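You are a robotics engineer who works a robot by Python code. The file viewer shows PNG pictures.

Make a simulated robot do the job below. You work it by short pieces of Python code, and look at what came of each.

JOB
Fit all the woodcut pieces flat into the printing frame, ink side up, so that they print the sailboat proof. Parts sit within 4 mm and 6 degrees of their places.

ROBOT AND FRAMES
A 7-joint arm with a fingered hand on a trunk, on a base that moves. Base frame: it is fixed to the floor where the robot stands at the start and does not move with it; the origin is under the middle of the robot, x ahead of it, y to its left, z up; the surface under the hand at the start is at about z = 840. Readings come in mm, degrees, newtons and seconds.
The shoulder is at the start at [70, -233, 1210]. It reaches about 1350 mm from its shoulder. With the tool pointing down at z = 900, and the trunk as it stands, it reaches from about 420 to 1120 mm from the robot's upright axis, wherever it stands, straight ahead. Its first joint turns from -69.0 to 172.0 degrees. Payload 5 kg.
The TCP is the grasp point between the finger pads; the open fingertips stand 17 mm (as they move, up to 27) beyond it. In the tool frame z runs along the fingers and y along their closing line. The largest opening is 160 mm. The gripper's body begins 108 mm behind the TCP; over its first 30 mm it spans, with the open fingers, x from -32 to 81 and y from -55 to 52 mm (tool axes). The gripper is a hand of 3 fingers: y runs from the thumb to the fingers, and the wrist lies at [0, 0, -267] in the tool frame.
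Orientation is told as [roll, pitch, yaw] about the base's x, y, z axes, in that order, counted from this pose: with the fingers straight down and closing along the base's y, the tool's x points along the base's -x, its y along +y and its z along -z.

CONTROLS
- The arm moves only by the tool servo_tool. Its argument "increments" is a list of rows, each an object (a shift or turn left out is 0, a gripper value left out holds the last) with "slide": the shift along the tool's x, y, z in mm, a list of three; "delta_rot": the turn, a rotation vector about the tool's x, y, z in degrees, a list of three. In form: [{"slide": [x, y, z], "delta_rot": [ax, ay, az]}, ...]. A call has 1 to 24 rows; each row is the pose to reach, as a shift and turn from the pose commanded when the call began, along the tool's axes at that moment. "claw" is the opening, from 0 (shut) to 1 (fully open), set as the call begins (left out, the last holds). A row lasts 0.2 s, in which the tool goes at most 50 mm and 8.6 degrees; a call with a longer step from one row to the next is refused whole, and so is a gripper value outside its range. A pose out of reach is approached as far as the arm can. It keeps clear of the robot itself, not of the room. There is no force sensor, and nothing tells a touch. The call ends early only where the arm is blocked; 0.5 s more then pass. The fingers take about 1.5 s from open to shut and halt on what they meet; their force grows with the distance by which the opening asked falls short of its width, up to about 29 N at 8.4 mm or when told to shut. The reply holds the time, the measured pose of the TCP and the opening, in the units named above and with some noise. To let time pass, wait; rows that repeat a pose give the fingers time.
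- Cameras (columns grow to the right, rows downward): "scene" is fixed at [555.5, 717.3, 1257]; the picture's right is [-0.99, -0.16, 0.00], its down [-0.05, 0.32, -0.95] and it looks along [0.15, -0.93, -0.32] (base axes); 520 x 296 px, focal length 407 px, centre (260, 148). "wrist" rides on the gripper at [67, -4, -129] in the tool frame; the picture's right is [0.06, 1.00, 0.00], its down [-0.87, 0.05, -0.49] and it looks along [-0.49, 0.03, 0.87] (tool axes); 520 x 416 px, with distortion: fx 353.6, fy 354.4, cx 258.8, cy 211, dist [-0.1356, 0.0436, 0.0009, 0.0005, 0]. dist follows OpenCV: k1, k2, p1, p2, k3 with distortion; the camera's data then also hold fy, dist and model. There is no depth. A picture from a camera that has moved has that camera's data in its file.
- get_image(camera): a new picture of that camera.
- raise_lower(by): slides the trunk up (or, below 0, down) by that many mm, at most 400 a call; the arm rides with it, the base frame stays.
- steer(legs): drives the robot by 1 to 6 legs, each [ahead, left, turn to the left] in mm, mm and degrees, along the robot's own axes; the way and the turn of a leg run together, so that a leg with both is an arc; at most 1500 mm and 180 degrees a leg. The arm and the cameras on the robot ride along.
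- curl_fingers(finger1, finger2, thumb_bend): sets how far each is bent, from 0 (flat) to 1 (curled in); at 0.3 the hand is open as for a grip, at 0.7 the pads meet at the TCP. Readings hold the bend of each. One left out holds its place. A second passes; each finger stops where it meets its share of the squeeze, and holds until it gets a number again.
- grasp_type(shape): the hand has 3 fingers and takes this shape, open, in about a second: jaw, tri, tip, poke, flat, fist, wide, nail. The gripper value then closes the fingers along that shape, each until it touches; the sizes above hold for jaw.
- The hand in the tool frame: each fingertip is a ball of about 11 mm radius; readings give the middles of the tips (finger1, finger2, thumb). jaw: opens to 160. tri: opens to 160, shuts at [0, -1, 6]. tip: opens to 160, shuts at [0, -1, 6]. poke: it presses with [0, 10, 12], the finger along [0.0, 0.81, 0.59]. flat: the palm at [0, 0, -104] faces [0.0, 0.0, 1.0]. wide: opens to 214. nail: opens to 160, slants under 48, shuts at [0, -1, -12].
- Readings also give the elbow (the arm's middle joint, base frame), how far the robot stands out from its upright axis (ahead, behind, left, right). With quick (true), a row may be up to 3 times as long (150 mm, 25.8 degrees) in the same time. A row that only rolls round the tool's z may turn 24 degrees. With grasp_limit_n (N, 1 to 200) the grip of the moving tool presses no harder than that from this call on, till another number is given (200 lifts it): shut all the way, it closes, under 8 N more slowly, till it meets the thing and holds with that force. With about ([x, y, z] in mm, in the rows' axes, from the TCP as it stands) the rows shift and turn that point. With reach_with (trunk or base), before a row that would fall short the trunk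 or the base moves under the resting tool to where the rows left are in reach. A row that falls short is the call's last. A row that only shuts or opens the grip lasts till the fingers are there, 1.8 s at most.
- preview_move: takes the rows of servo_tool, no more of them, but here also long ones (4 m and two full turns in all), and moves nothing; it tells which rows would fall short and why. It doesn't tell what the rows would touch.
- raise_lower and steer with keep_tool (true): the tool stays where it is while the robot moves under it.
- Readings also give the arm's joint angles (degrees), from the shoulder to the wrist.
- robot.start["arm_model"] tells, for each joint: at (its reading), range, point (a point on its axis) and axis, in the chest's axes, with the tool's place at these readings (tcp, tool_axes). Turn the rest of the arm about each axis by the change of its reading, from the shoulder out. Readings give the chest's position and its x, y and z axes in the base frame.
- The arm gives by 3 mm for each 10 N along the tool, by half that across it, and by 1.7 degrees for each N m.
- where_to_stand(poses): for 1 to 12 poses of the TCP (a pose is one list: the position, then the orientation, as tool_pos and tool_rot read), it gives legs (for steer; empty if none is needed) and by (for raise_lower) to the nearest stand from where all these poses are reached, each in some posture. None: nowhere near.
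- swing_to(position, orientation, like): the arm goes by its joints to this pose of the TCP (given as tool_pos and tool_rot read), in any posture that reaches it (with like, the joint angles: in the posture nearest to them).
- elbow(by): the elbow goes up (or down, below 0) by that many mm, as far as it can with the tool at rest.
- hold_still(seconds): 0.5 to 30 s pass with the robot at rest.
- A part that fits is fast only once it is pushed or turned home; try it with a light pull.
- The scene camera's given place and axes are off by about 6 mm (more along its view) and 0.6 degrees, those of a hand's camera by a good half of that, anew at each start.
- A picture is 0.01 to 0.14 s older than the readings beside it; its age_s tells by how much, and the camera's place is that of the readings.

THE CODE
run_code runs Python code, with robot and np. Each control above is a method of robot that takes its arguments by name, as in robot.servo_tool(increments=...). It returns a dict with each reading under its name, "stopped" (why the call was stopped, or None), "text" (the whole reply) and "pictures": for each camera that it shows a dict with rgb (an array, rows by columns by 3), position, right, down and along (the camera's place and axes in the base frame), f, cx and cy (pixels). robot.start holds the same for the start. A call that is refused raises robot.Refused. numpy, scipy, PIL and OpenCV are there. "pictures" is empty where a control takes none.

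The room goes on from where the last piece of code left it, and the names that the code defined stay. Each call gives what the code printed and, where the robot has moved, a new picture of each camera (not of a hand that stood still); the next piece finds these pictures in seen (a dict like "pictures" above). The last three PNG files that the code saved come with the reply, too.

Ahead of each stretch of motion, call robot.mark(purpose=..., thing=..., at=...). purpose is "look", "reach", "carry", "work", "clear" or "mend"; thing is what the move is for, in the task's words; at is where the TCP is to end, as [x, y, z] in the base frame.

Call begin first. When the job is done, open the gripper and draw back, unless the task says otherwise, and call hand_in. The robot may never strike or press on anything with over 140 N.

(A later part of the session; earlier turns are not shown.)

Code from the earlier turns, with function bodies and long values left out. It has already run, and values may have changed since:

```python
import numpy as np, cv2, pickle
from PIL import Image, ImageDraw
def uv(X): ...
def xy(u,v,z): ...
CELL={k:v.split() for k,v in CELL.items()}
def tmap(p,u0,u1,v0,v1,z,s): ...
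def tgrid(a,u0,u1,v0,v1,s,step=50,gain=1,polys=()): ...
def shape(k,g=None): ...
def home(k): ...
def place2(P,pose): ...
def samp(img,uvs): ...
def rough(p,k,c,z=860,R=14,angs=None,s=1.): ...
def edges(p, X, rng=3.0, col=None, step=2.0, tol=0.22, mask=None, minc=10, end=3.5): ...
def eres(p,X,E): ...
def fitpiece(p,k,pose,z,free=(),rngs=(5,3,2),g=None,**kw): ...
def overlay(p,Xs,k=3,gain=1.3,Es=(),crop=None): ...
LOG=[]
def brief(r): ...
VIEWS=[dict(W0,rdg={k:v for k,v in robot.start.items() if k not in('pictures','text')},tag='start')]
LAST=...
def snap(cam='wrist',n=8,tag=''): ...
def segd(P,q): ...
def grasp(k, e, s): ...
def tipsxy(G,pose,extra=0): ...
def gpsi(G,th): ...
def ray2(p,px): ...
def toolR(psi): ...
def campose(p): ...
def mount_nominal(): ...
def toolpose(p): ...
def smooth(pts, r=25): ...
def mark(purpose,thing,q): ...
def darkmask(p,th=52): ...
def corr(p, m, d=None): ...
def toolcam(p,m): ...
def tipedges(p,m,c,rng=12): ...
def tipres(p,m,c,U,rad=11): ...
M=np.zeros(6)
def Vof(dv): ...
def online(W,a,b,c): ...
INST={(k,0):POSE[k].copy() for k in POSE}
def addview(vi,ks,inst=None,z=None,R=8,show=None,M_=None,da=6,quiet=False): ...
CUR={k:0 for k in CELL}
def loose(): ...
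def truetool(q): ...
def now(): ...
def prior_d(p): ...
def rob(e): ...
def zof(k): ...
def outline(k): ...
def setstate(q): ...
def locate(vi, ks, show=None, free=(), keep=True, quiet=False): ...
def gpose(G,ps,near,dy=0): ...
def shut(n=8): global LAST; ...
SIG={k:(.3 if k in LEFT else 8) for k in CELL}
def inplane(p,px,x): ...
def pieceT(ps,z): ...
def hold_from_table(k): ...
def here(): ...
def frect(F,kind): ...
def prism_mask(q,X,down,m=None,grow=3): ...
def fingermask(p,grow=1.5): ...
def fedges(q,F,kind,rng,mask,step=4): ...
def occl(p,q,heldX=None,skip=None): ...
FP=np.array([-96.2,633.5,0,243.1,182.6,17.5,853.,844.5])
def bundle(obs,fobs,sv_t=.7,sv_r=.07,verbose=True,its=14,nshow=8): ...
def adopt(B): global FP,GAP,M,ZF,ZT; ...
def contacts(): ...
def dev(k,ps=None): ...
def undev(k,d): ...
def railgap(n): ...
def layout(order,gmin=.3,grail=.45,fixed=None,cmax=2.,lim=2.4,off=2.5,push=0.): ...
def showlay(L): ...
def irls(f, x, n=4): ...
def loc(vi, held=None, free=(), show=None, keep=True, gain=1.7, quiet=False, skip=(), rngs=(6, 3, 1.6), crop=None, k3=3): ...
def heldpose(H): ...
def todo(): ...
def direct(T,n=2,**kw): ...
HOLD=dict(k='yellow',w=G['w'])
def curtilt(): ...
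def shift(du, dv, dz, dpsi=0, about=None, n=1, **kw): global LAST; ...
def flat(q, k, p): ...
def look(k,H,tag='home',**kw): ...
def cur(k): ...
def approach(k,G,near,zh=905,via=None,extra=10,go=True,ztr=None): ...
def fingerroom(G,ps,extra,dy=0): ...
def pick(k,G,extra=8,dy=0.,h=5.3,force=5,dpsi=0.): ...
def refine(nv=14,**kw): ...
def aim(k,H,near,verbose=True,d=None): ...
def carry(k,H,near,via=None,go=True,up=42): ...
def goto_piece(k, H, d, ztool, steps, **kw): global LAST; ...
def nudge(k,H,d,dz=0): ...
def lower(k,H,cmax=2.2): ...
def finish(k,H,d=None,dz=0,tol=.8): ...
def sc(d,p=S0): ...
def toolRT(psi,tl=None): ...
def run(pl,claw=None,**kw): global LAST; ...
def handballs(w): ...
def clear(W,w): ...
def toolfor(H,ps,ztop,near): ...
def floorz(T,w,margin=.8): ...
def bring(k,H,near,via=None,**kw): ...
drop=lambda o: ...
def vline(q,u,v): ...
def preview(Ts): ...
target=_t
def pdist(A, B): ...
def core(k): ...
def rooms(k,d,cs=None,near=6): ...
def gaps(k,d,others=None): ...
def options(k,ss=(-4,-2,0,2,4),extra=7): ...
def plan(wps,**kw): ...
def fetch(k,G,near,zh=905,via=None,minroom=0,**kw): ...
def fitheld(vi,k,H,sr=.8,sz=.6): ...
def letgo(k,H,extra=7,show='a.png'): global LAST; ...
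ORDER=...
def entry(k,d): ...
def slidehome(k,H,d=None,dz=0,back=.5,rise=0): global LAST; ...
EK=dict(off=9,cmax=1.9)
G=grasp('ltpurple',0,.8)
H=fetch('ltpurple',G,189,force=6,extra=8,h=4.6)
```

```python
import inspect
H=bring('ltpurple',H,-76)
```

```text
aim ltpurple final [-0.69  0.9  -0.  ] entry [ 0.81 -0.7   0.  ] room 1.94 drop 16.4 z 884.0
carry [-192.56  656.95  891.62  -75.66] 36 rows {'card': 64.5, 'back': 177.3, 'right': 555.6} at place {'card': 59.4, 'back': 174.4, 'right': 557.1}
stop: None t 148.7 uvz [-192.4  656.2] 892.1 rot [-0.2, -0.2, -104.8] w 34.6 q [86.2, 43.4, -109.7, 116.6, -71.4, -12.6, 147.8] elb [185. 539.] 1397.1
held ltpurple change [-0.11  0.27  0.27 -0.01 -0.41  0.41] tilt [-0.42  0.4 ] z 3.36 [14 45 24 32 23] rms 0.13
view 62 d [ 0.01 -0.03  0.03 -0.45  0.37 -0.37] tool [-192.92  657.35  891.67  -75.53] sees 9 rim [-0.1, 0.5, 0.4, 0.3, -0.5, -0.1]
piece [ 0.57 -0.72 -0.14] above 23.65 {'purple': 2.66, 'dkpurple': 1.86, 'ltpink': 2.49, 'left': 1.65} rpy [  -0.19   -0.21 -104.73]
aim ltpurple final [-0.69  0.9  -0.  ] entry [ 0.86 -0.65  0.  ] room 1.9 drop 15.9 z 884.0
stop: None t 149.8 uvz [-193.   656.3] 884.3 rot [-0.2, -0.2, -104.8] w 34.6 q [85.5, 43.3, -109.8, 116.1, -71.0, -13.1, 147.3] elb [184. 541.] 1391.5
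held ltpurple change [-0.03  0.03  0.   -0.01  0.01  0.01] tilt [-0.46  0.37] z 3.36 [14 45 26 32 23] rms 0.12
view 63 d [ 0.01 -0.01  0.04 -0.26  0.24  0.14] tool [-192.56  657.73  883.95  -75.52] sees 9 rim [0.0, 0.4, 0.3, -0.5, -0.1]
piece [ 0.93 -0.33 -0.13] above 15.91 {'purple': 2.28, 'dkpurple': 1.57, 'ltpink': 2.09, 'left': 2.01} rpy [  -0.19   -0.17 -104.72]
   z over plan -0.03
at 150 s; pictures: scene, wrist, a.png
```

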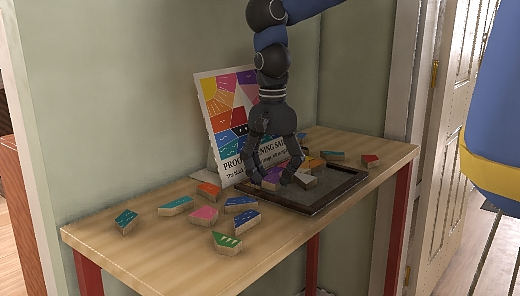

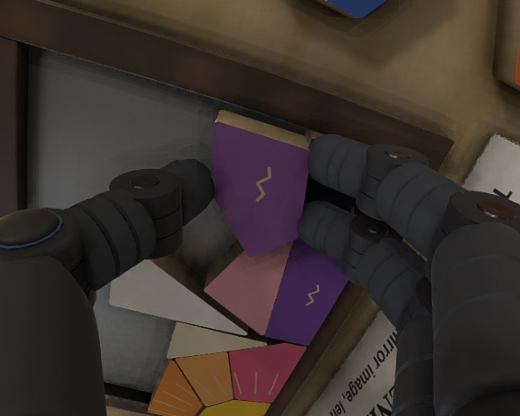

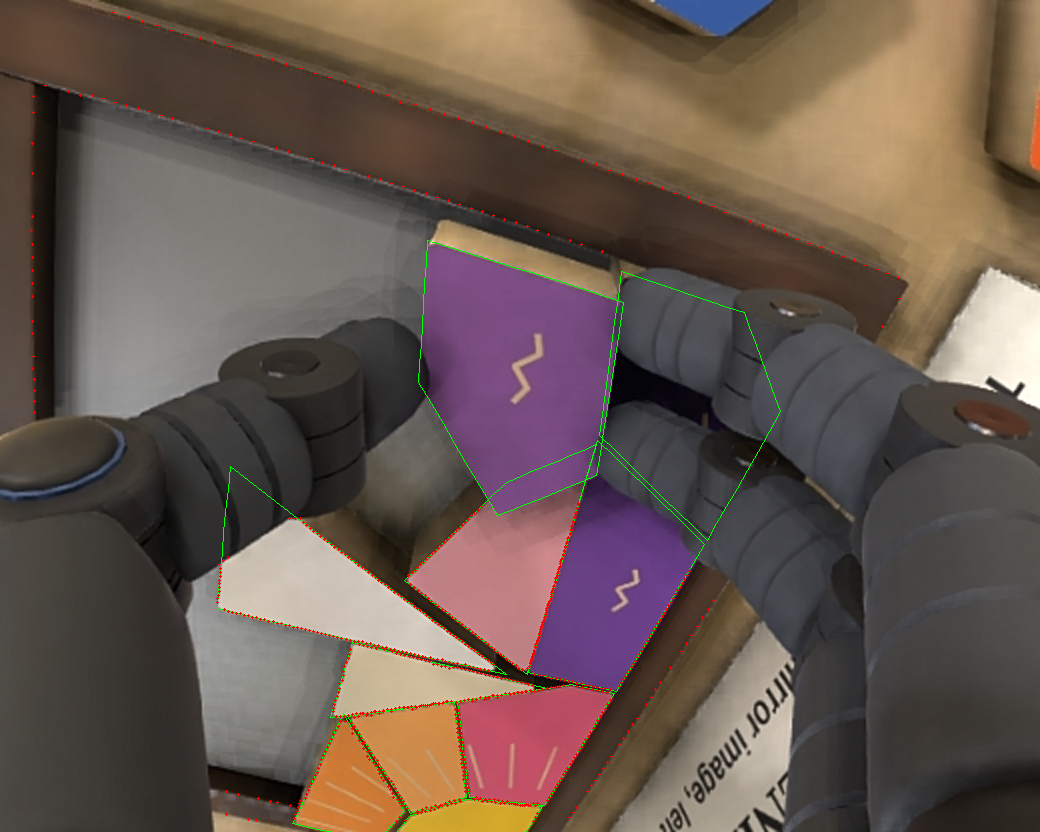

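```python
print(rooms(k:='ltpurple',np.array([-.2,.7,0])))
H,g=slidehome('ltpurple',H,d=[-.2,.7,0],back=0)
if min(g.values())>-.3 and g['left']>.55: letgo('ltpurple',H)
```

```text
{'purple': 2.01, 'dkpurple': 0.33, 'ltpink': 2.17, 'left': 0.94}
stop: None t 150.7 uvz [-193.1  656.7] 885.4 rot [-0.1, -0.2, -104.8] w 34.6 q [85.5, 43.2, -109.8, 115.9, -71.0, -13.1, 147.3] elb [187. 539.] 1393.0
held ltpurple change [-0.05 -0.02 -0.01 -0.01 -0.    0.02] tilt [-0.43  0.32] z 3.39 [14 45 26 32 23] rms 0.14
view 64 d [ 0.07  0.01  0.04  0.01  0.45 -0.72] tool [-193.33  658.81  883.91  -75.52] sees 9 rim [-0.1, 0.4, 0.3, 0.1, -0.4, -0.1]
piece [ 0.15  0.77 -0.12] above 15.85 {'purple': 1.8, 'dkpurple': 0.31, 'ltpink': 1.9, 'left': 1.24} rpy [  -0.13   -0.15 -104.72]
{'yellow': [0.9, 0.6, 0.3], 'pinkray': [0.5, 0.9, 0.1], 'dkpurple': [-0.7, 0.5, 0.5], 'purple': [-0.1, 0.9, 0.3], 'ltorange': [0.2, 0.4, 0.2], 'dkorange': [-1.1, -1.7, -0.7], 'cream': [4.1, -4.4, -0.5], 'ltpink': [1.3, 1.7, 0.3], 'white': [4.1, -3.6, 1.3]}
view 65 d [ 0.06  0.    0.04  0.11  0.57 -0.55] tool [-193.53  658.79  884.19  -75.51] sees 10 rim [-0.1, 0.4, 0.3, 0.1, -0.4, -0.1]
   dkpurple [-189.96  700.77   -0.74] moved [ 1.05  0.04 -1.07] [ 0  0  4 36  5] 0.39 
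   ltpurple [-191.02  658.76    1.72] moved [ 1.73 -0.55  2.01] [37 42 29 32 17] 0.22 
SET ltpurple dev [1.88 0.22 1.88] let go at [ 0.15  0.77 -0.12] kick in tool axes [-1.53 -0.97] centre in tool [-0.73  0.43  3.39] level {'tilt': [-2.6, -0.7], 'dz': 0.2, 'sd': [1.0, 0.5, 0.3], 'rms': 0.29} {'purple': 1.33, 'dkpurple': 0.63, 'ltpink': 0.59, 'left': 2.61}
{'yellow': [1.0, 0.7, 0.3], 'pinkray': [0.6, 1.0, 0.1], 'dkpurple': [0.3, 0.5, -0.6], 'purple': [-0.1, 1.0, 0.3], 'ltorange': [0.2, 0.5, 0.2], 'dkorange': [-1.1, -1.6, -0.8], 'cream': [4.1, -4.4, -0.5], 'ltpink': [1.3, 1.7, 0.3], 'white': [4.1, -3.6, 1.3], 'ltpurple': [1.9, 0.2, 1.9]}
at 152 s; pictures: scene, wrist, a.png
```

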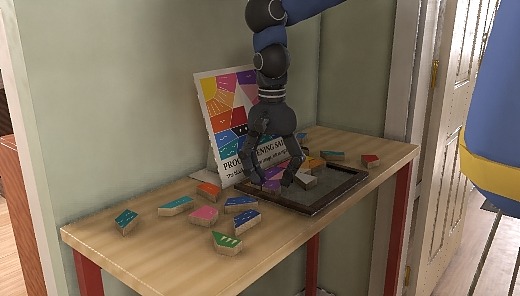

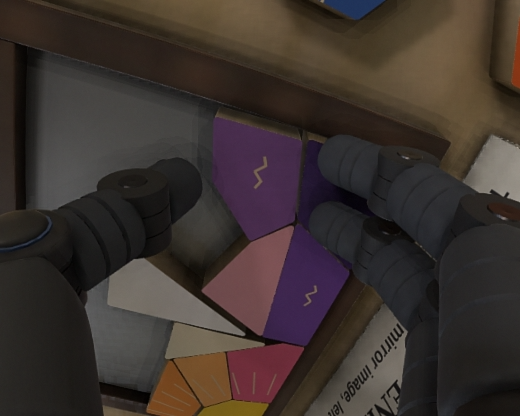

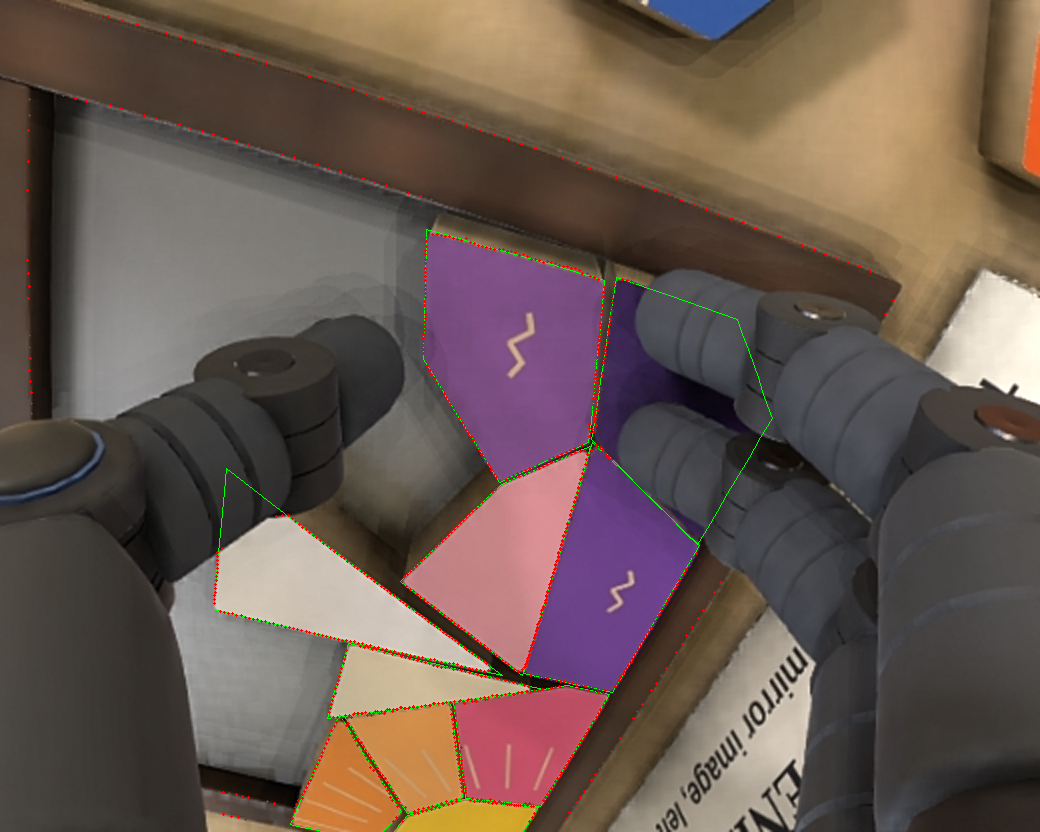

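```python
def drawlay(fn='lay.png',extra=()):
    S=4;im=Image.new('RGB',(270*S,210*S),'white');dr=ImageDraw.Draw(im);f=lambda P:[((x+135)*S,(105-y)*S) for x,y in P]
    dr.rectangle([*f([(-FP[3]/2,FP[4]/2)])[0],*f([(FP[3]/2,-FP[4]/2)])[0]],outline='black')
    for k in CELL:
        if CUR[k]>=100:
            d=dev(k);P=place2(shape(k),np.r_[home(k)+d[:2],d[2]]);dr.polygon(f(P),fill=(200,220,255),outline='blue')
    for k in CELL:
        P=place2(shape(k),np.r_[home(k),0]);dr.polygon(f(P),outline='gray');dr.text(f([home(k)-[6,0]])[0],k,fill='black')
        if CUR[k]<100:
            for e in range(len(P)):
                m=(P[e]+P[(e+1)%len(P)])/2;m=m+(home(k)-m)/np.linalg.norm(home(k)-m)*4;dr.text(f([m+[-1,1]])[0],str(e),fill='red')
    for P in extra: dr.polygon(f(P),outline='green')
    im.save(fn)
drawlay()
options('pink')
for k in todo(): print(k,cur(k),np.round(CELL[k],1).tolist())
```

```text
pink [-377.76  690.89  225.19]
  e0 s-4 w46.7 al18 m6 vd12 pick 112 place -113 [] {}
  e0 s-2 w46.1 al18 m4 vd15 pick 112 place -113 [] {}
  e2 s-4 w44.2 al-18 m8 vd19 pick -85 place 49 [] {}
  e2 s-2 w44.9 al-18 m10 vd17 pick -85 place 49 [] {}
  e2 s0 w45.5 al-18 m12 vd15 pick -85 place 49 [] {}
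  e2 s2 w46.2 al-18 m10 vd13 pick -85 place 49 [] {}
  e2 s4 w46.8 al-18 m8 vd11 pick -85 place 49 [] {}
  e3 s-4 w50.6 al17 m7 vd9 pick 15 place 150 [] {}
  e3 s-2 w50.0 al17 m9 vd11 pick 15 place 150 [] {}
  e3 s0 w49.4 al17 m11 vd13 pick 15 place 150 [] {}
  e3 s2 w48.8 al17 m9 vd16 pick 15 place 150 [] {}
  e3 s4 w48.2 al17 m7 vd18 pick 15 place 150 [(5.2, 'blue')] {}
Traceback (most recent call last):
  File "code81", line 16, in <module>
    for k in todo(): print(k,cur(k),np.round(CELL[k],1).tolist())
                                    ~~~~~~~~^^^^^^^^^^^
numpy._core._exceptions._UFuncNoLoopError: ufunc 'multiply' did not contain a loop with signature matching types (dtype('<U2'), dtype('float64')) -> None
at 152 s; pictures: lay.png
```

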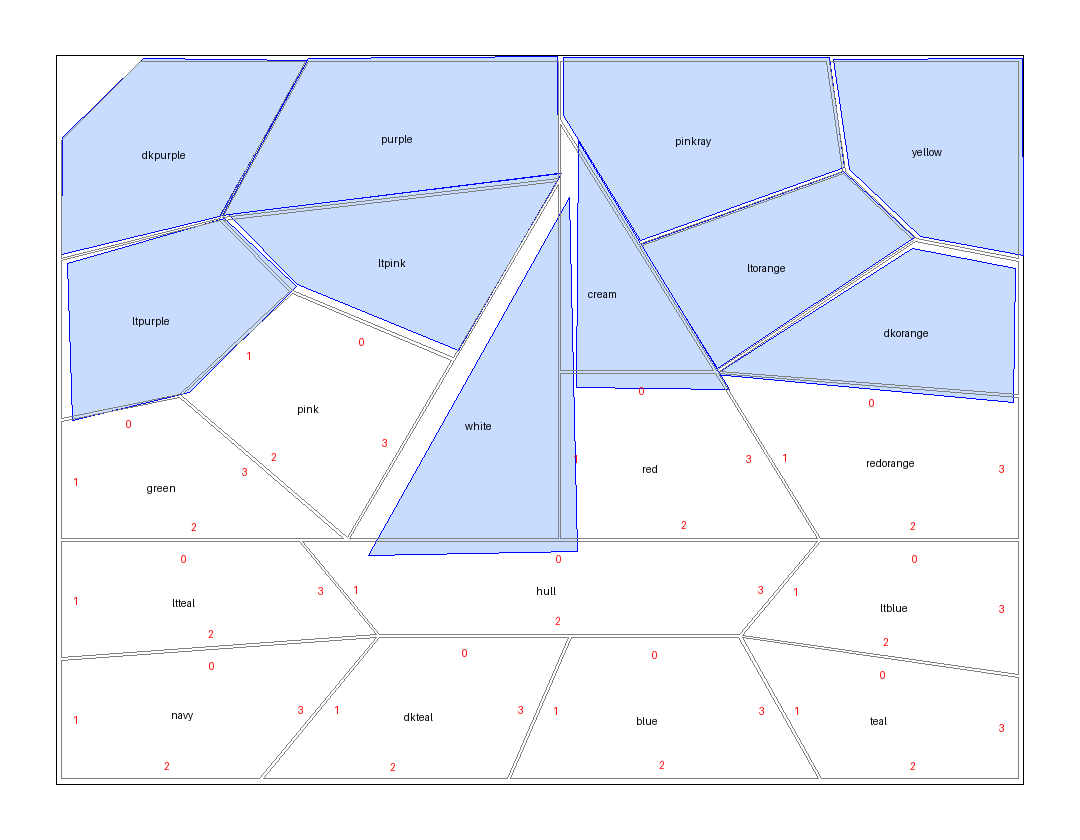

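```python
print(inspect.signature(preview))
G=grasp('pink',2,0);c,psi=gpose(G,cur('pink'),-85);print(c,psi)
a=here()
Ts=[np.r_[a[:2],912,a[3]],np.r_[c,912,psi],np.r_[c,864,psi]]
try:
    print(preview(Ts))
except Exception as e: print(e)
print([ (round(l['time'],0) if 'time' in l else None, np.round(uv(np.array(l['tool_pos'])),0).tolist(), round(l['tool_rot'][2]), np.round(l['joints']).tolist() if 'joints' in l else None) for l in LOG[-8:]]); print(LOG[-1].keys())
```

```text
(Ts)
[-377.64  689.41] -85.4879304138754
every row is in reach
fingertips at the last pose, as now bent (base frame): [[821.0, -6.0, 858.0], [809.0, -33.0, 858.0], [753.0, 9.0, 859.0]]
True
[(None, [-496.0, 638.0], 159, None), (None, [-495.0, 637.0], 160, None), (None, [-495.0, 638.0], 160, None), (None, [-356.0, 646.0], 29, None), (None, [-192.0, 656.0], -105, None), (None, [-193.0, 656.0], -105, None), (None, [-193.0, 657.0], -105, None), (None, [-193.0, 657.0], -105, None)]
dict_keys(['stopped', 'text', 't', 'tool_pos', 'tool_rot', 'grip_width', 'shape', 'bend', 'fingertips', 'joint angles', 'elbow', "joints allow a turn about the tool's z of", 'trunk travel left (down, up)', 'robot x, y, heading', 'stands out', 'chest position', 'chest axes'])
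at 152 s; pictures: scene, wrist
```

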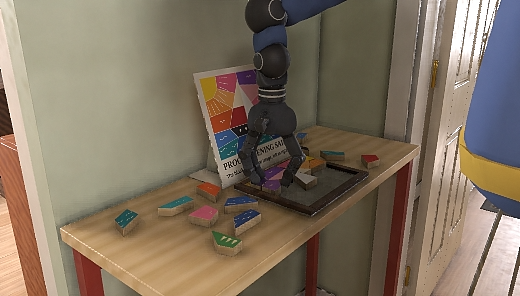

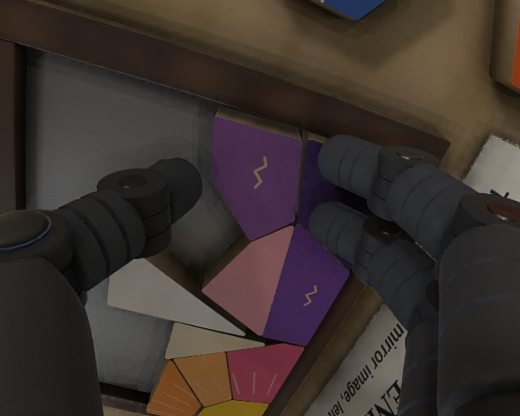

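```python
print([(np.round(uv(np.array(l['tool_pos'])),0).tolist(), round(l['tool_rot'][2]), round(l['joint angles'][6]), round(l['joint angles'][6]+l['tool_rot'][2]+29.2)) for l in LOG[-40::4]])
G=grasp('pink',2,0)
H=fetch('pink',G,-85,force=6,h=5.8)
```

```text
[([-37.0, 668.0], 91, -65, 55), ([320.0, 582.0], 151, -167, 14), ([3.0, 656.0], 56, -35, 50), ([191.0, 661.0], 91, -92, 28), ([-78.0, 655.0], -178, -150, -300), ([-241.0, 603.0], -25, 78, 83), ([301.0, 797.0], -30, 14, 13), ([-110.0, 623.0], 148, -110, 68), ([-496.0, 638.0], 159, -92, 97), ([-192.0, 656.0], -105, 148, 72)]
to pink [-377.64  689.41  905.    -85.49] 8 rows {'card': 56.5, 'back': 143.7, 'right': 556.5}
stop: None t 153.9 uvz [-378.9  685.3] 905.8 rot [0.0, 0.2, -114.5] w 55.0 q [86.0, 24.5, -105.9, 108.5, -74.4, -9.1, 169.0] elb [ 26. 631.] 1386.2
view 66 d [ 0.04  0.01 -0.02 -0.25 -0.89 -0.23] tool [-377.73  688.5   905.25  -85.28] sees 10 rim [-0.3, 0.4, -0.2]
   pink [-377.88  690.72  225.06] moved [-0.11 -0.17 -0.13] [36 30 45 48] 0.13 
room [(18.7, 'ltteal'), (13.4, 'ltteal'), (14.8, 'navy')] [-377.88  690.72  225.06]
down [-377.79  689.63  864.5   -85.62] {'card': 110.9, 'back': 143.9, 'right': 740.7}
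stop: None t 155.3 uvz [-378.   689.2] 865.1 rot [0.1, -0.2, -114.9] w 53.4 q [83.3, 23.7, -107.7, 105.7, -72.2, -11.8, 167.4] elb [ 16. 631.] 1364.6
stop: None t 156.6 uvz [-378.1  689.1] 865.3 rot [0.1, -0.2, -114.9] w 40.0 q [83.3, 23.7, -107.6, 105.7, -72.2, -11.8, 167.4] elb [ 16. 631.] 1364.6
[[14.7, 31.5, 6.1], [-15.0, 31.2, 6.9], [-0.6, -33.1, 5.0]]
view 67 d [-0.01 -0.   -0.04 -0.17 -0.23  0.22] tool [-377.8   690.44  864.95  -85.7 ] sees 6 rim [-0.9, -0.4, -0.3]
   pink [-378.09  691.19  224.24] moved [-0.21  0.47 -0.81] [17 37 15 62] 0.14 
held pink change [-0.26  0.05 -0.07 -0.02 -0.01  0.04] tilt [-0.24 -0.2 ] z 6.3 [22 37 23 62] rms 0.13
at 157 s; pictures: scene, wrist, a.png, b.png
```

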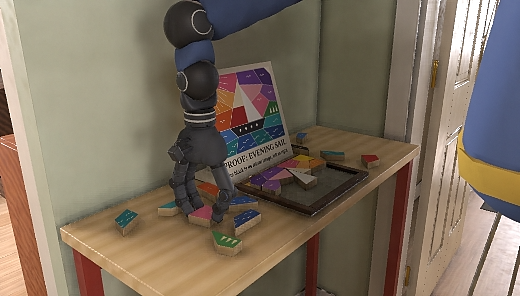

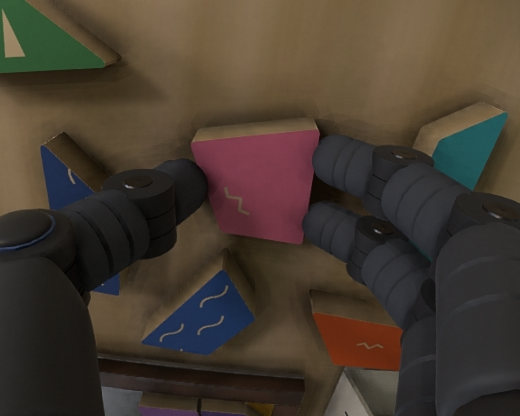

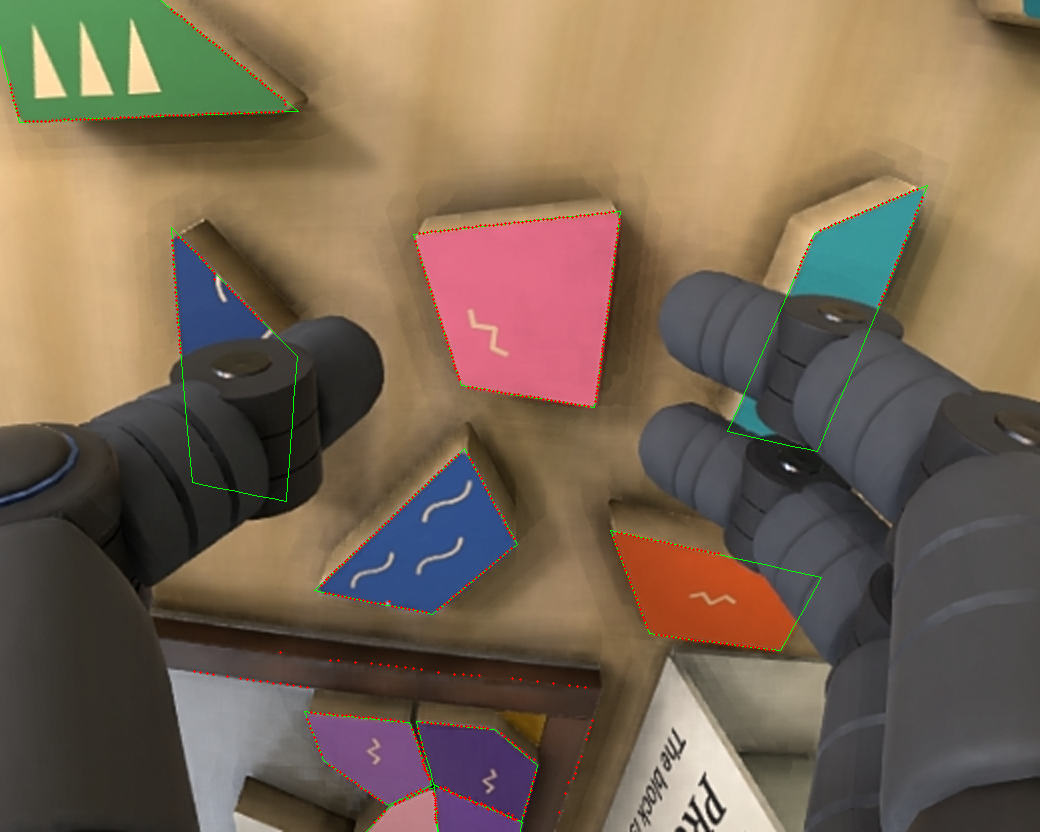

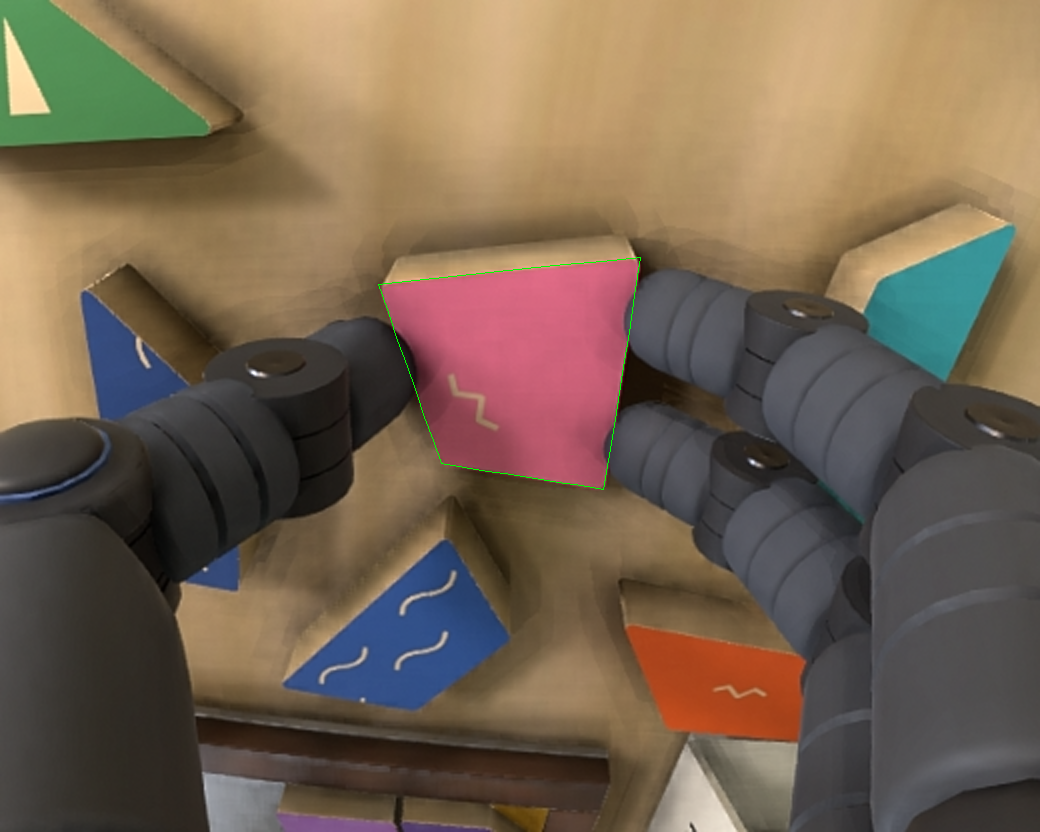

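```python
H=bring('pink',H,49)
```

```text
aim pink final [ 0.01  0.16 -0.  ] entry [ 1.96 -1.89  0.  ] room 1.93 drop 12.0 z 883.0
carry [-149.64  635.42  894.97   49.82] 21 rows {'card': 94.3, 'back': 144.6, 'right': 476.6} at place {'card': 91.1, 'back': 207.7, 'right': 478.5}
stop: None t 161.3 uvz [-149.7  635. ] 894.5 rot [0.2, -0.1, 20.4] w 40.8 q [93.2, 46.5, -121.0, 119.6, -63.4, -12.0, 20.6] elb [211. 521.] 1448.7
held pink change [-0.15 -0.33  0.03 -0.11 -0.11  0.32] tilt [ 0.09 -0.36] z 6.62 [26 37 22 62] rms 0.12
view 68 d [ 0.04 -0.01  0.   -0.97  0.39 -0.2 ] tool [-149.57  634.93  894.67   49.61] sees 12 rim [-0.0, -0.3, -0.3, -0.0]
   dkpurple [-190.59  700.96   -0.46] moved [-0.56  0.11  0.12] [28 19 18 22 23] 0.29 
   ltorange [-38.36 671.91  -0.1 ] moved [ 0.54  0.14 -0.1 ] [43 36  0  0] 0.1 WEAK
piece [ 1.88 -2.24 -0.24] above 23.38 {'white': 3.01, 'ltpink': 3.82, 'ltpurple': 2.12} rpy [ 0.23 -0.12 20.41]
aim pink final [ 0.01  0.16 -0.  ] entry [ 0.76 -2.84  0.  ] room 1.9 drop 11.7 z 883.0
stop: None t 162.5 uvz [-150.4  632.9] 882.6 rot [0.4, -0.2, 21.0] w 40.8 q [92.1, 46.2, -121.2, 118.9, -62.7, -12.7, 19.6] elb [207. 522.] 1444.1
held pink change [ 0.29  0.15  0.14  0.04 -0.06 -0.14] tilt [-0.06 -0.07] z 6.49 [24 37 23 62] rms 0.13
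view 69 d [-0.08  0.03 -0.04  0.43 -0.5   0.43] tool [-149.99  634.45  883.3    50.11] sees 11 rim [0.1, -0.1, -0.3, -0.0]
piece [ 1.58 -2.71  0.11] above 12.14 {'white': 3.23, 'ltpink': 4.47, 'ltpurple': 2.41} rpy [ 0.31 -0.13 20.91]
   z over plan 0.33
at 162 s; pictures: scene, wrist, a.png
```

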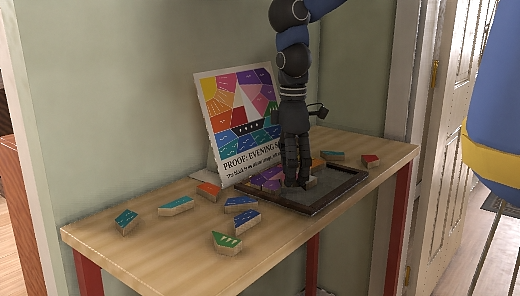

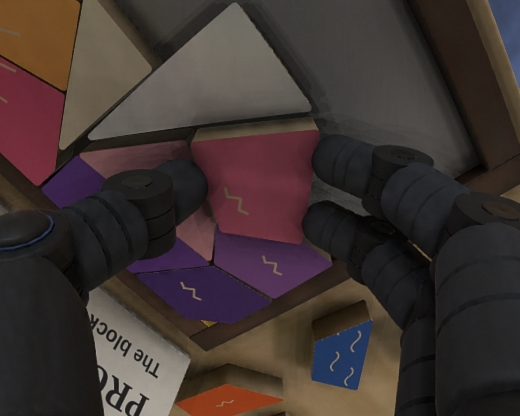

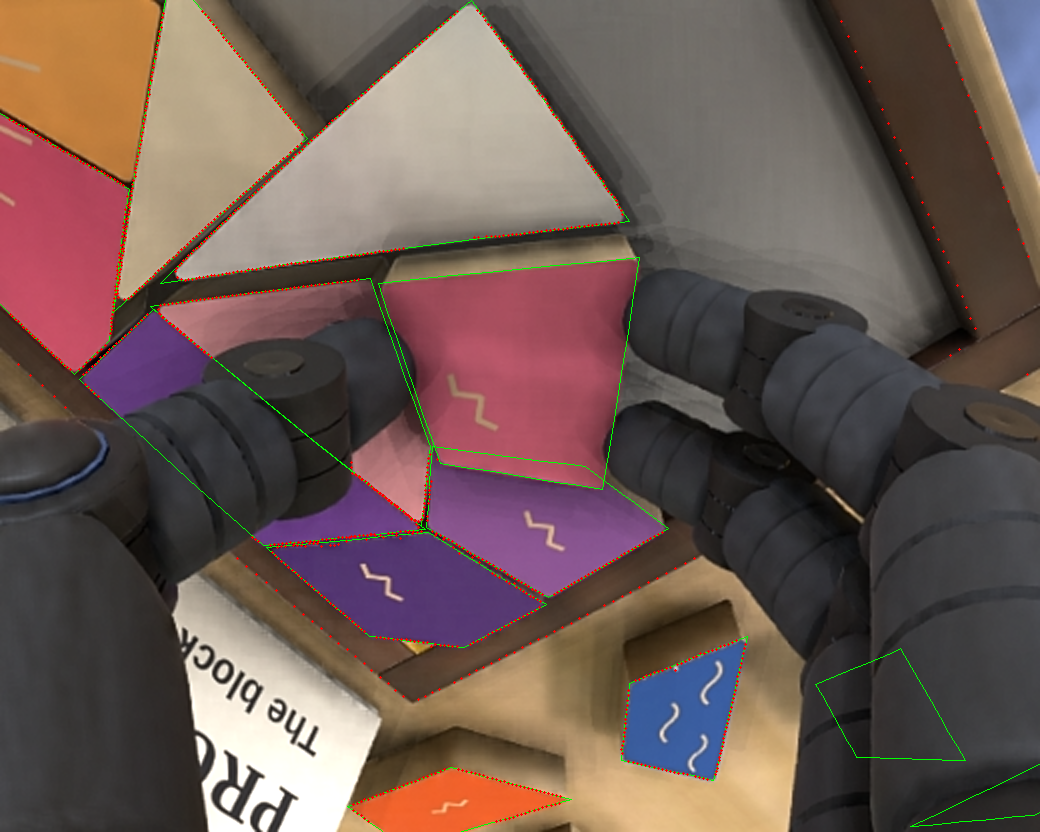

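```python
H,g=slidehome('pink',H,d=[-.7,2.0,0],back=.6)
print(g)
```

```text
stop: None t 163.6 uvz [-152.9  637.2] 882.4 rot [0.4, -0.2, 21.0] w 40.8 q [92.0, 45.8, -121.0, 118.4, -62.7, -12.4, 19.6] elb [207. 523.] 1443.7
held pink change [ 0.06  0.01 -0.05  0.02  0.08  0.  ] tilt [-0.07 -0.01] z 6.49 [26 37 22 62] rms 0.13
view 70 d [-0.02  0.01 -0.04  0.79  0.76  0.78] tool [-152.73  638.52  882.55   50.12] sees 11 rim [-0.0, -0.1, -0.3, 0.0]
   ltpurple [-192.3   660.23    0.07] moved [-1.15  1.51 -1.63] [31 29  0  0 12] 0.2 
piece [-1.21  1.28  0.18] above 11.39 {'ltpink': 1.93, 'ltpurple': -0.24} rpy [ 0.32 -0.13 20.92]
{'yellow': [1.0, 0.7, 0.3], 'pinkray': [0.9, 1.0, 0.2], 'dkpurple': [-0.5, 0.8, -0.0], 'purple': [-0.2, 1.0, 0.2], 'ltorange': [0.7, 0.6, 0.1], 'dkorange': [-1.1, -1.6, -0.8], 'cream': [4.1, -4.3, -0.6], 'ltpink': [1.1, 1.7, 0.3], 'white': [4.0, -3.7, 1.2], 'ltpurple': [0.6, 1.7, 0.2]}
{'ltpink': 1.93, 'ltpurple': -0.24}
at 164 s; pictures: scene, wrist, a.png
```

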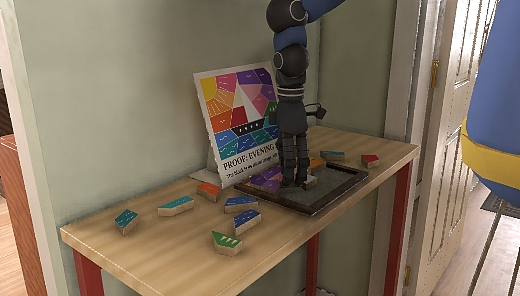

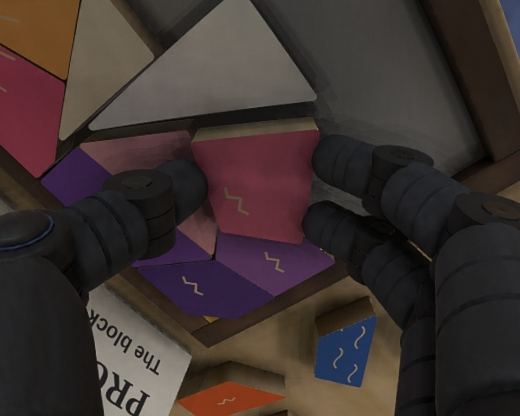

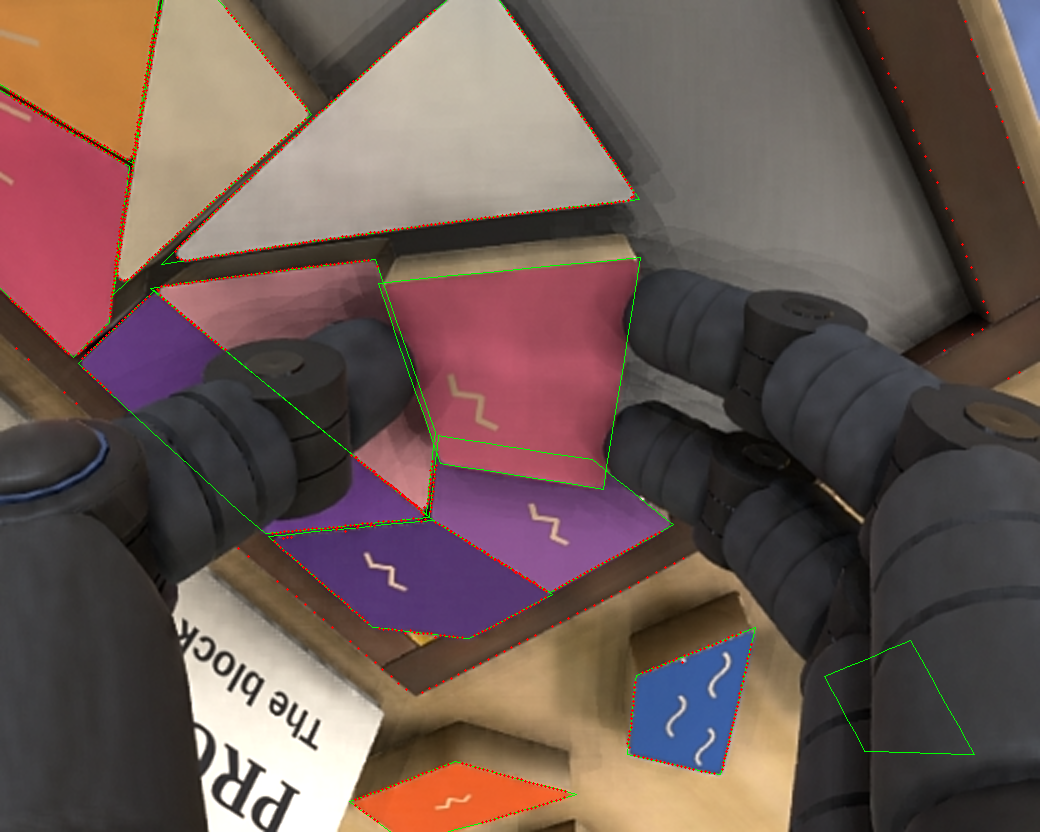

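```python
letgo('pink',H)
options('redorange',ss=(-8,-4,0,4,6,8))
```

```text
view 71 d [-0.04  0.05 -0.03  0.22  0.28  0.64] tool [-151.85  638.16  882.4    50.13] sees 12 rim [-0.0, -0.1, -0.3, 0.0]
   pink [-151.92  635.67    4.71] moved [ 1.18 -2.15  4.7 ] [41 35 52 58] 0.14 
SET pink dev [-0.03 -0.87  4.87] let go at [-1.21  1.28  0.18] kick in tool axes [2.28 0.9 ] centre in tool [0.18 0.67 6.49] level {'tilt': [0.2, 0.3], 'dz': -0.3, 'sd': [0.7, 0.4, 0.3], 'rms': 0.11} {'white': 4.39, 'ltpink': 1.6, 'ltpurple': 1.14}
{'yellow': [1.0, 0.7, 0.3], 'pinkray': [0.9, 1.1, 0.2], 'dkpurple': [-0.5, 0.8, 0.1], 'purple': [-0.2, 1.0, 0.2], 'ltorange': [0.8, 0.6, -0.0], 'dkorange': [-1.1, -1.6, -0.8], 'cream': [4.1, -4.3, -0.6], 'ltpink': [1.2, 1.8, 0.3], 'white': [4.0, -3.7, 1.2], 'ltpurple': [0.6, 1.6, 0.1], 'pink': [-0.0, -0.9, 4.9]}
redorange [-287.37  769.04   86.51]
  e0 s-8 w37.3 al-4 m8 vd23 pick -8 place -94 [] {'card': -9.5}
  e0 s-4 w37.6 al-4 m12 vd19 pick -8 place -94 [] {'card': -6.0}
  e0 s0 w38.0 al-4 m16 vd15 pick -8 place -94 [] {'card': -2.9}
  e0 s4 w38.3 al-4 m20 vd11 pick -8 place -94 [] {'card': 0.6}
  e0 s6 w38.4 al-4 m22 vd9 pick -8 place -94 [] {'card': 2.5}
  e0 s8 w38.6 al-4 m21 vd7 pick -8 place -94 [] {'card': 4.3}
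  e2 s4 w37.6 al4 m6 vd29 pick 177 place 90 [] {'card': -13.4}
  e2 s6 w37.5 al4 m8 vd27 pick 177 place 90 [] {'card': -13.8}
  e2 s8 w37.3 al4 m9 vd25 pick 177 place 90 [] {'card': -13.8}
at 165 s; pictures: scene, wrist, a.png
```

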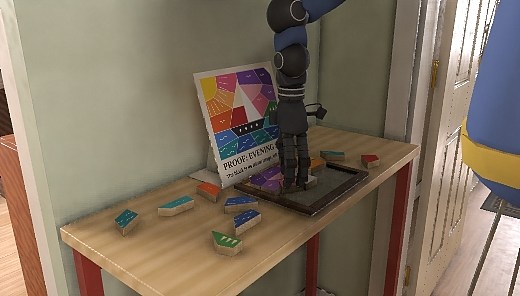

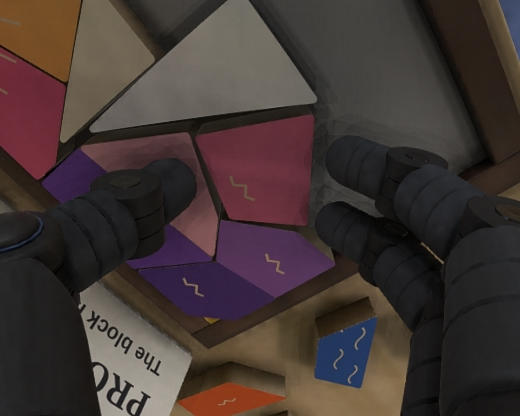

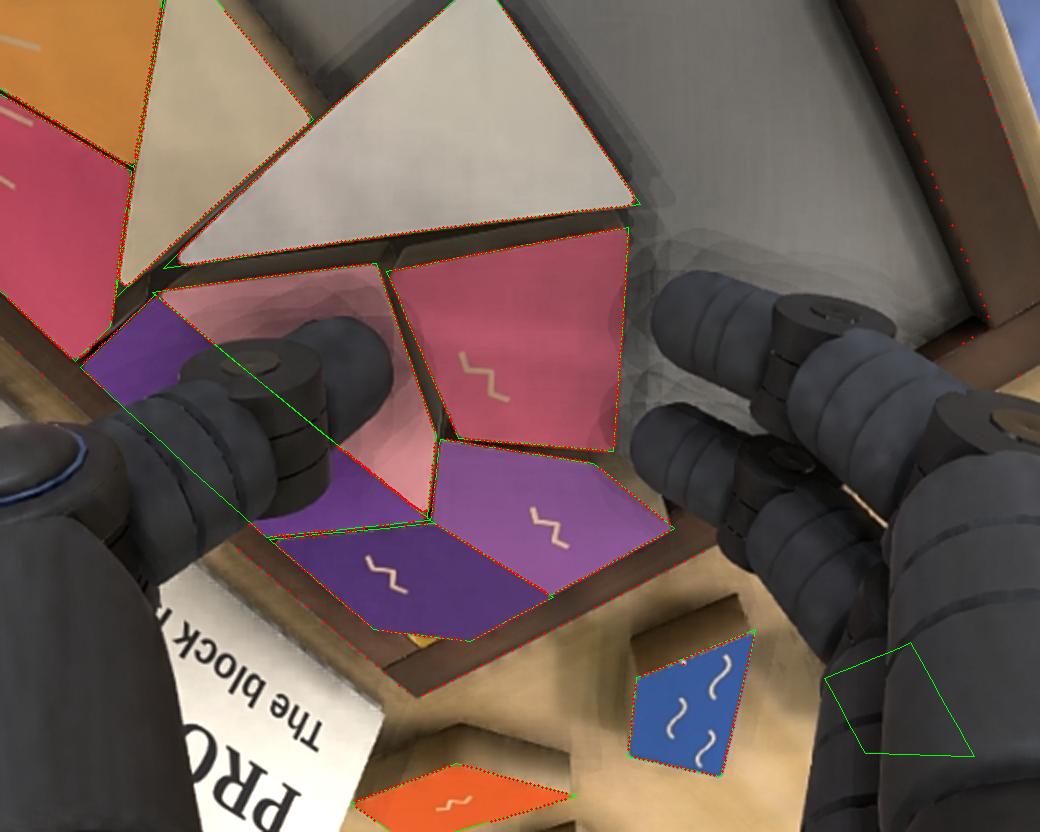

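```python
G=grasp('redorange',0,8)
approach('redorange',G,-8,extra=9)
p=VIEWS[-1];q=corr(p,M,p['d'])
c18,s18=np.cos(np.radians(18)),np.sin(np.radians(18))
card=np.array([xy(-248,767,841),xy(-248,767+100*s18,841+100*c18),xy(-150,767+100*s18,841+100*c18),xy(-150,767,841)])
overlay(q,[card,outline('redorange')],2,1.5).save('b.png')
```

```text
to redorange [-286.61  760.86  905.     -7.97] 11 rows {'card': 16.7, 'back': 107.7, 'right': 478.6}
stop: None t 167.4 uvz [-286.7  759.3] 904.9 rot [-0.2, -0.4, -37.6] w 52.0 q [89.3, 30.3, -111.5, 101.9, -68.8, -5.8, 79.6] elb [ 77. 612.] 1426.6
view 72 d [-0.03 -0.04 -0.02  0.75 -0.22  0.26] tool [-286.22  761.15  904.66   -8.34] sees 3 rim [0.1]
   redorange [-287.6   768.95   86.7 ] moved [-0.23 -0.1   0.19] [63 44 38 27] 0.13 
room [(14.5, 'ltteal'), (15.6, 'ltteal'), (62.0, 'blue')] [-287.6   768.95   86.7 ]
at 167 s; pictures: scene, wrist, a.png, b.png
```

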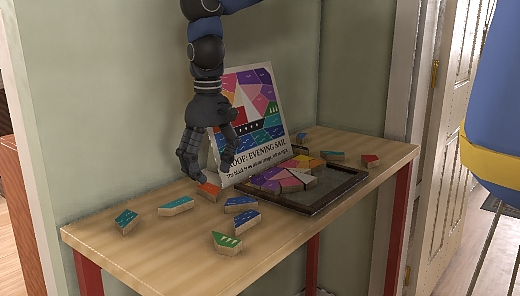

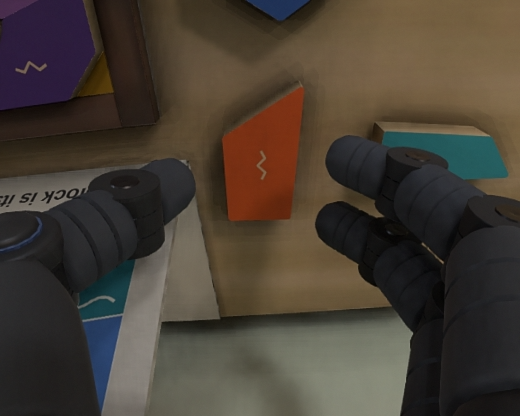

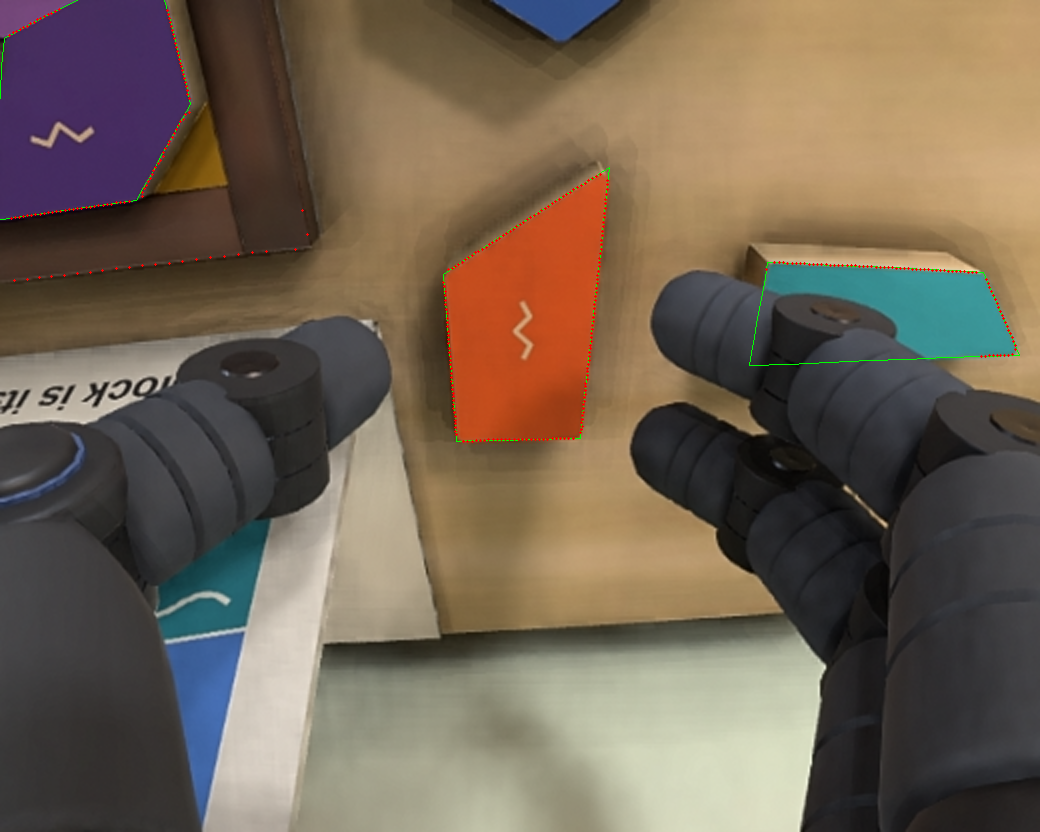

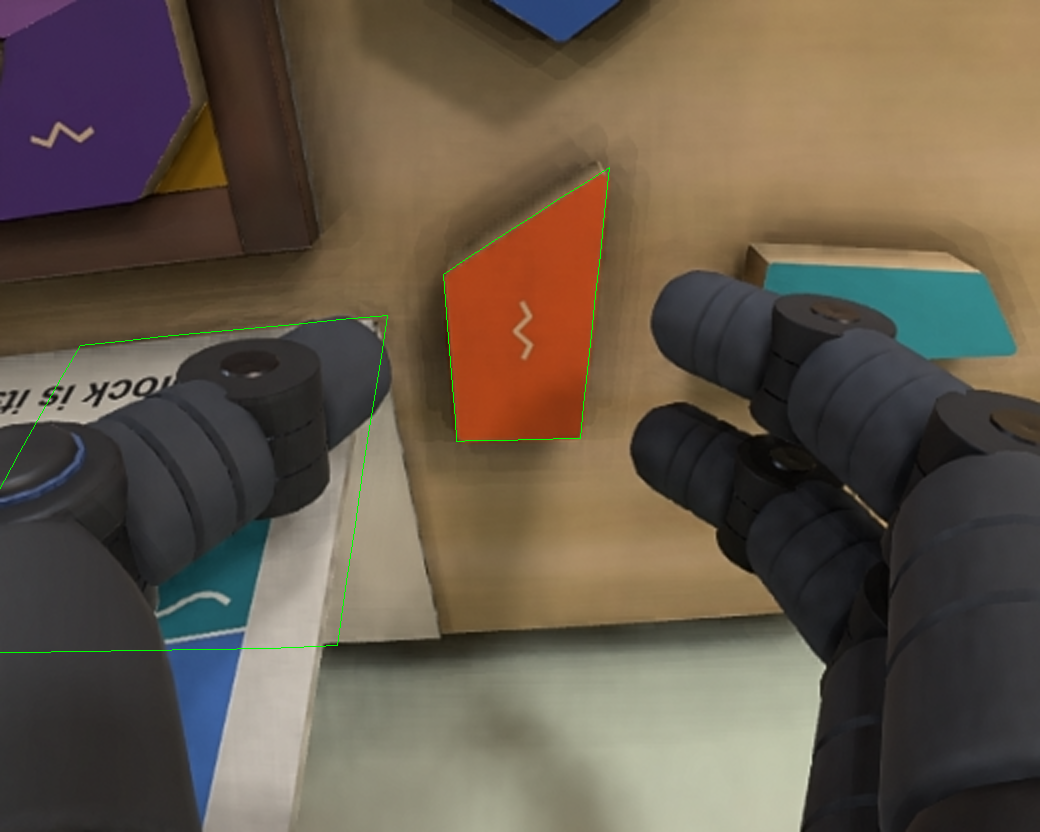

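```python
H=pick('redorange',G,extra=8,force=6,h=5.5)
print(rooms('redorange',np.array([0,-4,0])), target('redorange')[0], entry('redorange',target('redorange')[0],**EK))
```

```text
down [-287.21  760.82  864.2    -7.78] {'card': 4.5, 'back': 107.5, 'right': 613.4}
stop: None t 168.9 uvz [-287.5  758.9] 864.4 rot [0.1, 0.2, -36.8] w 46.4 q [86.2, 29.5, -112.1, 99.2, -66.9, -7.1, 77.0] elb [ 75. 614.] 1402.4
stop: None t 170.0 uvz [-287.5  759. ] 864.4 rot [0.1, 0.2, -36.8] w 34.2 q [86.2, 29.5, -112.1, 99.2, -66.9, -7.1, 77.0] elb [ 75. 614.] 1402.4
[[14.6, 28.5, 7.0], [-15.4, 27.0, 5.6], [0.6, -29.7, 4.5]]
view 73 d [ 0.01 -0.   -0.03 -0.02  0.18  0.44] tool [-288.17  760.64  864.81   -7.64] sees 3 rim [0.1, -0.4]
   redorange [-288.19  769.03   86.5 ] moved [-0.59  0.08 -0.2 ] [26 55 30 33] 0.12 
held redorange change [ 0.29 -0.14  0.08  0.02  0.04  0.05] tilt [0.37 0.37] z 6.13 [27 56 34 33] rms 0.11
Traceback (most recent call last):
  File "code88", line 2, in <module>
    print(rooms('redorange',np.array([0,-4,0])), target('redorange')[0], entry('redorange',target('redorange')[0],**EK))
                                                                         ~~~~~^^^^^^^^^^^^^^^^^^^^^^^^^^^^^^^^^^^^^^^^^
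TypeError: entry() got an unexpected keyword argument 'off'
at 170 s; pictures: scene, wrist, b.png
```

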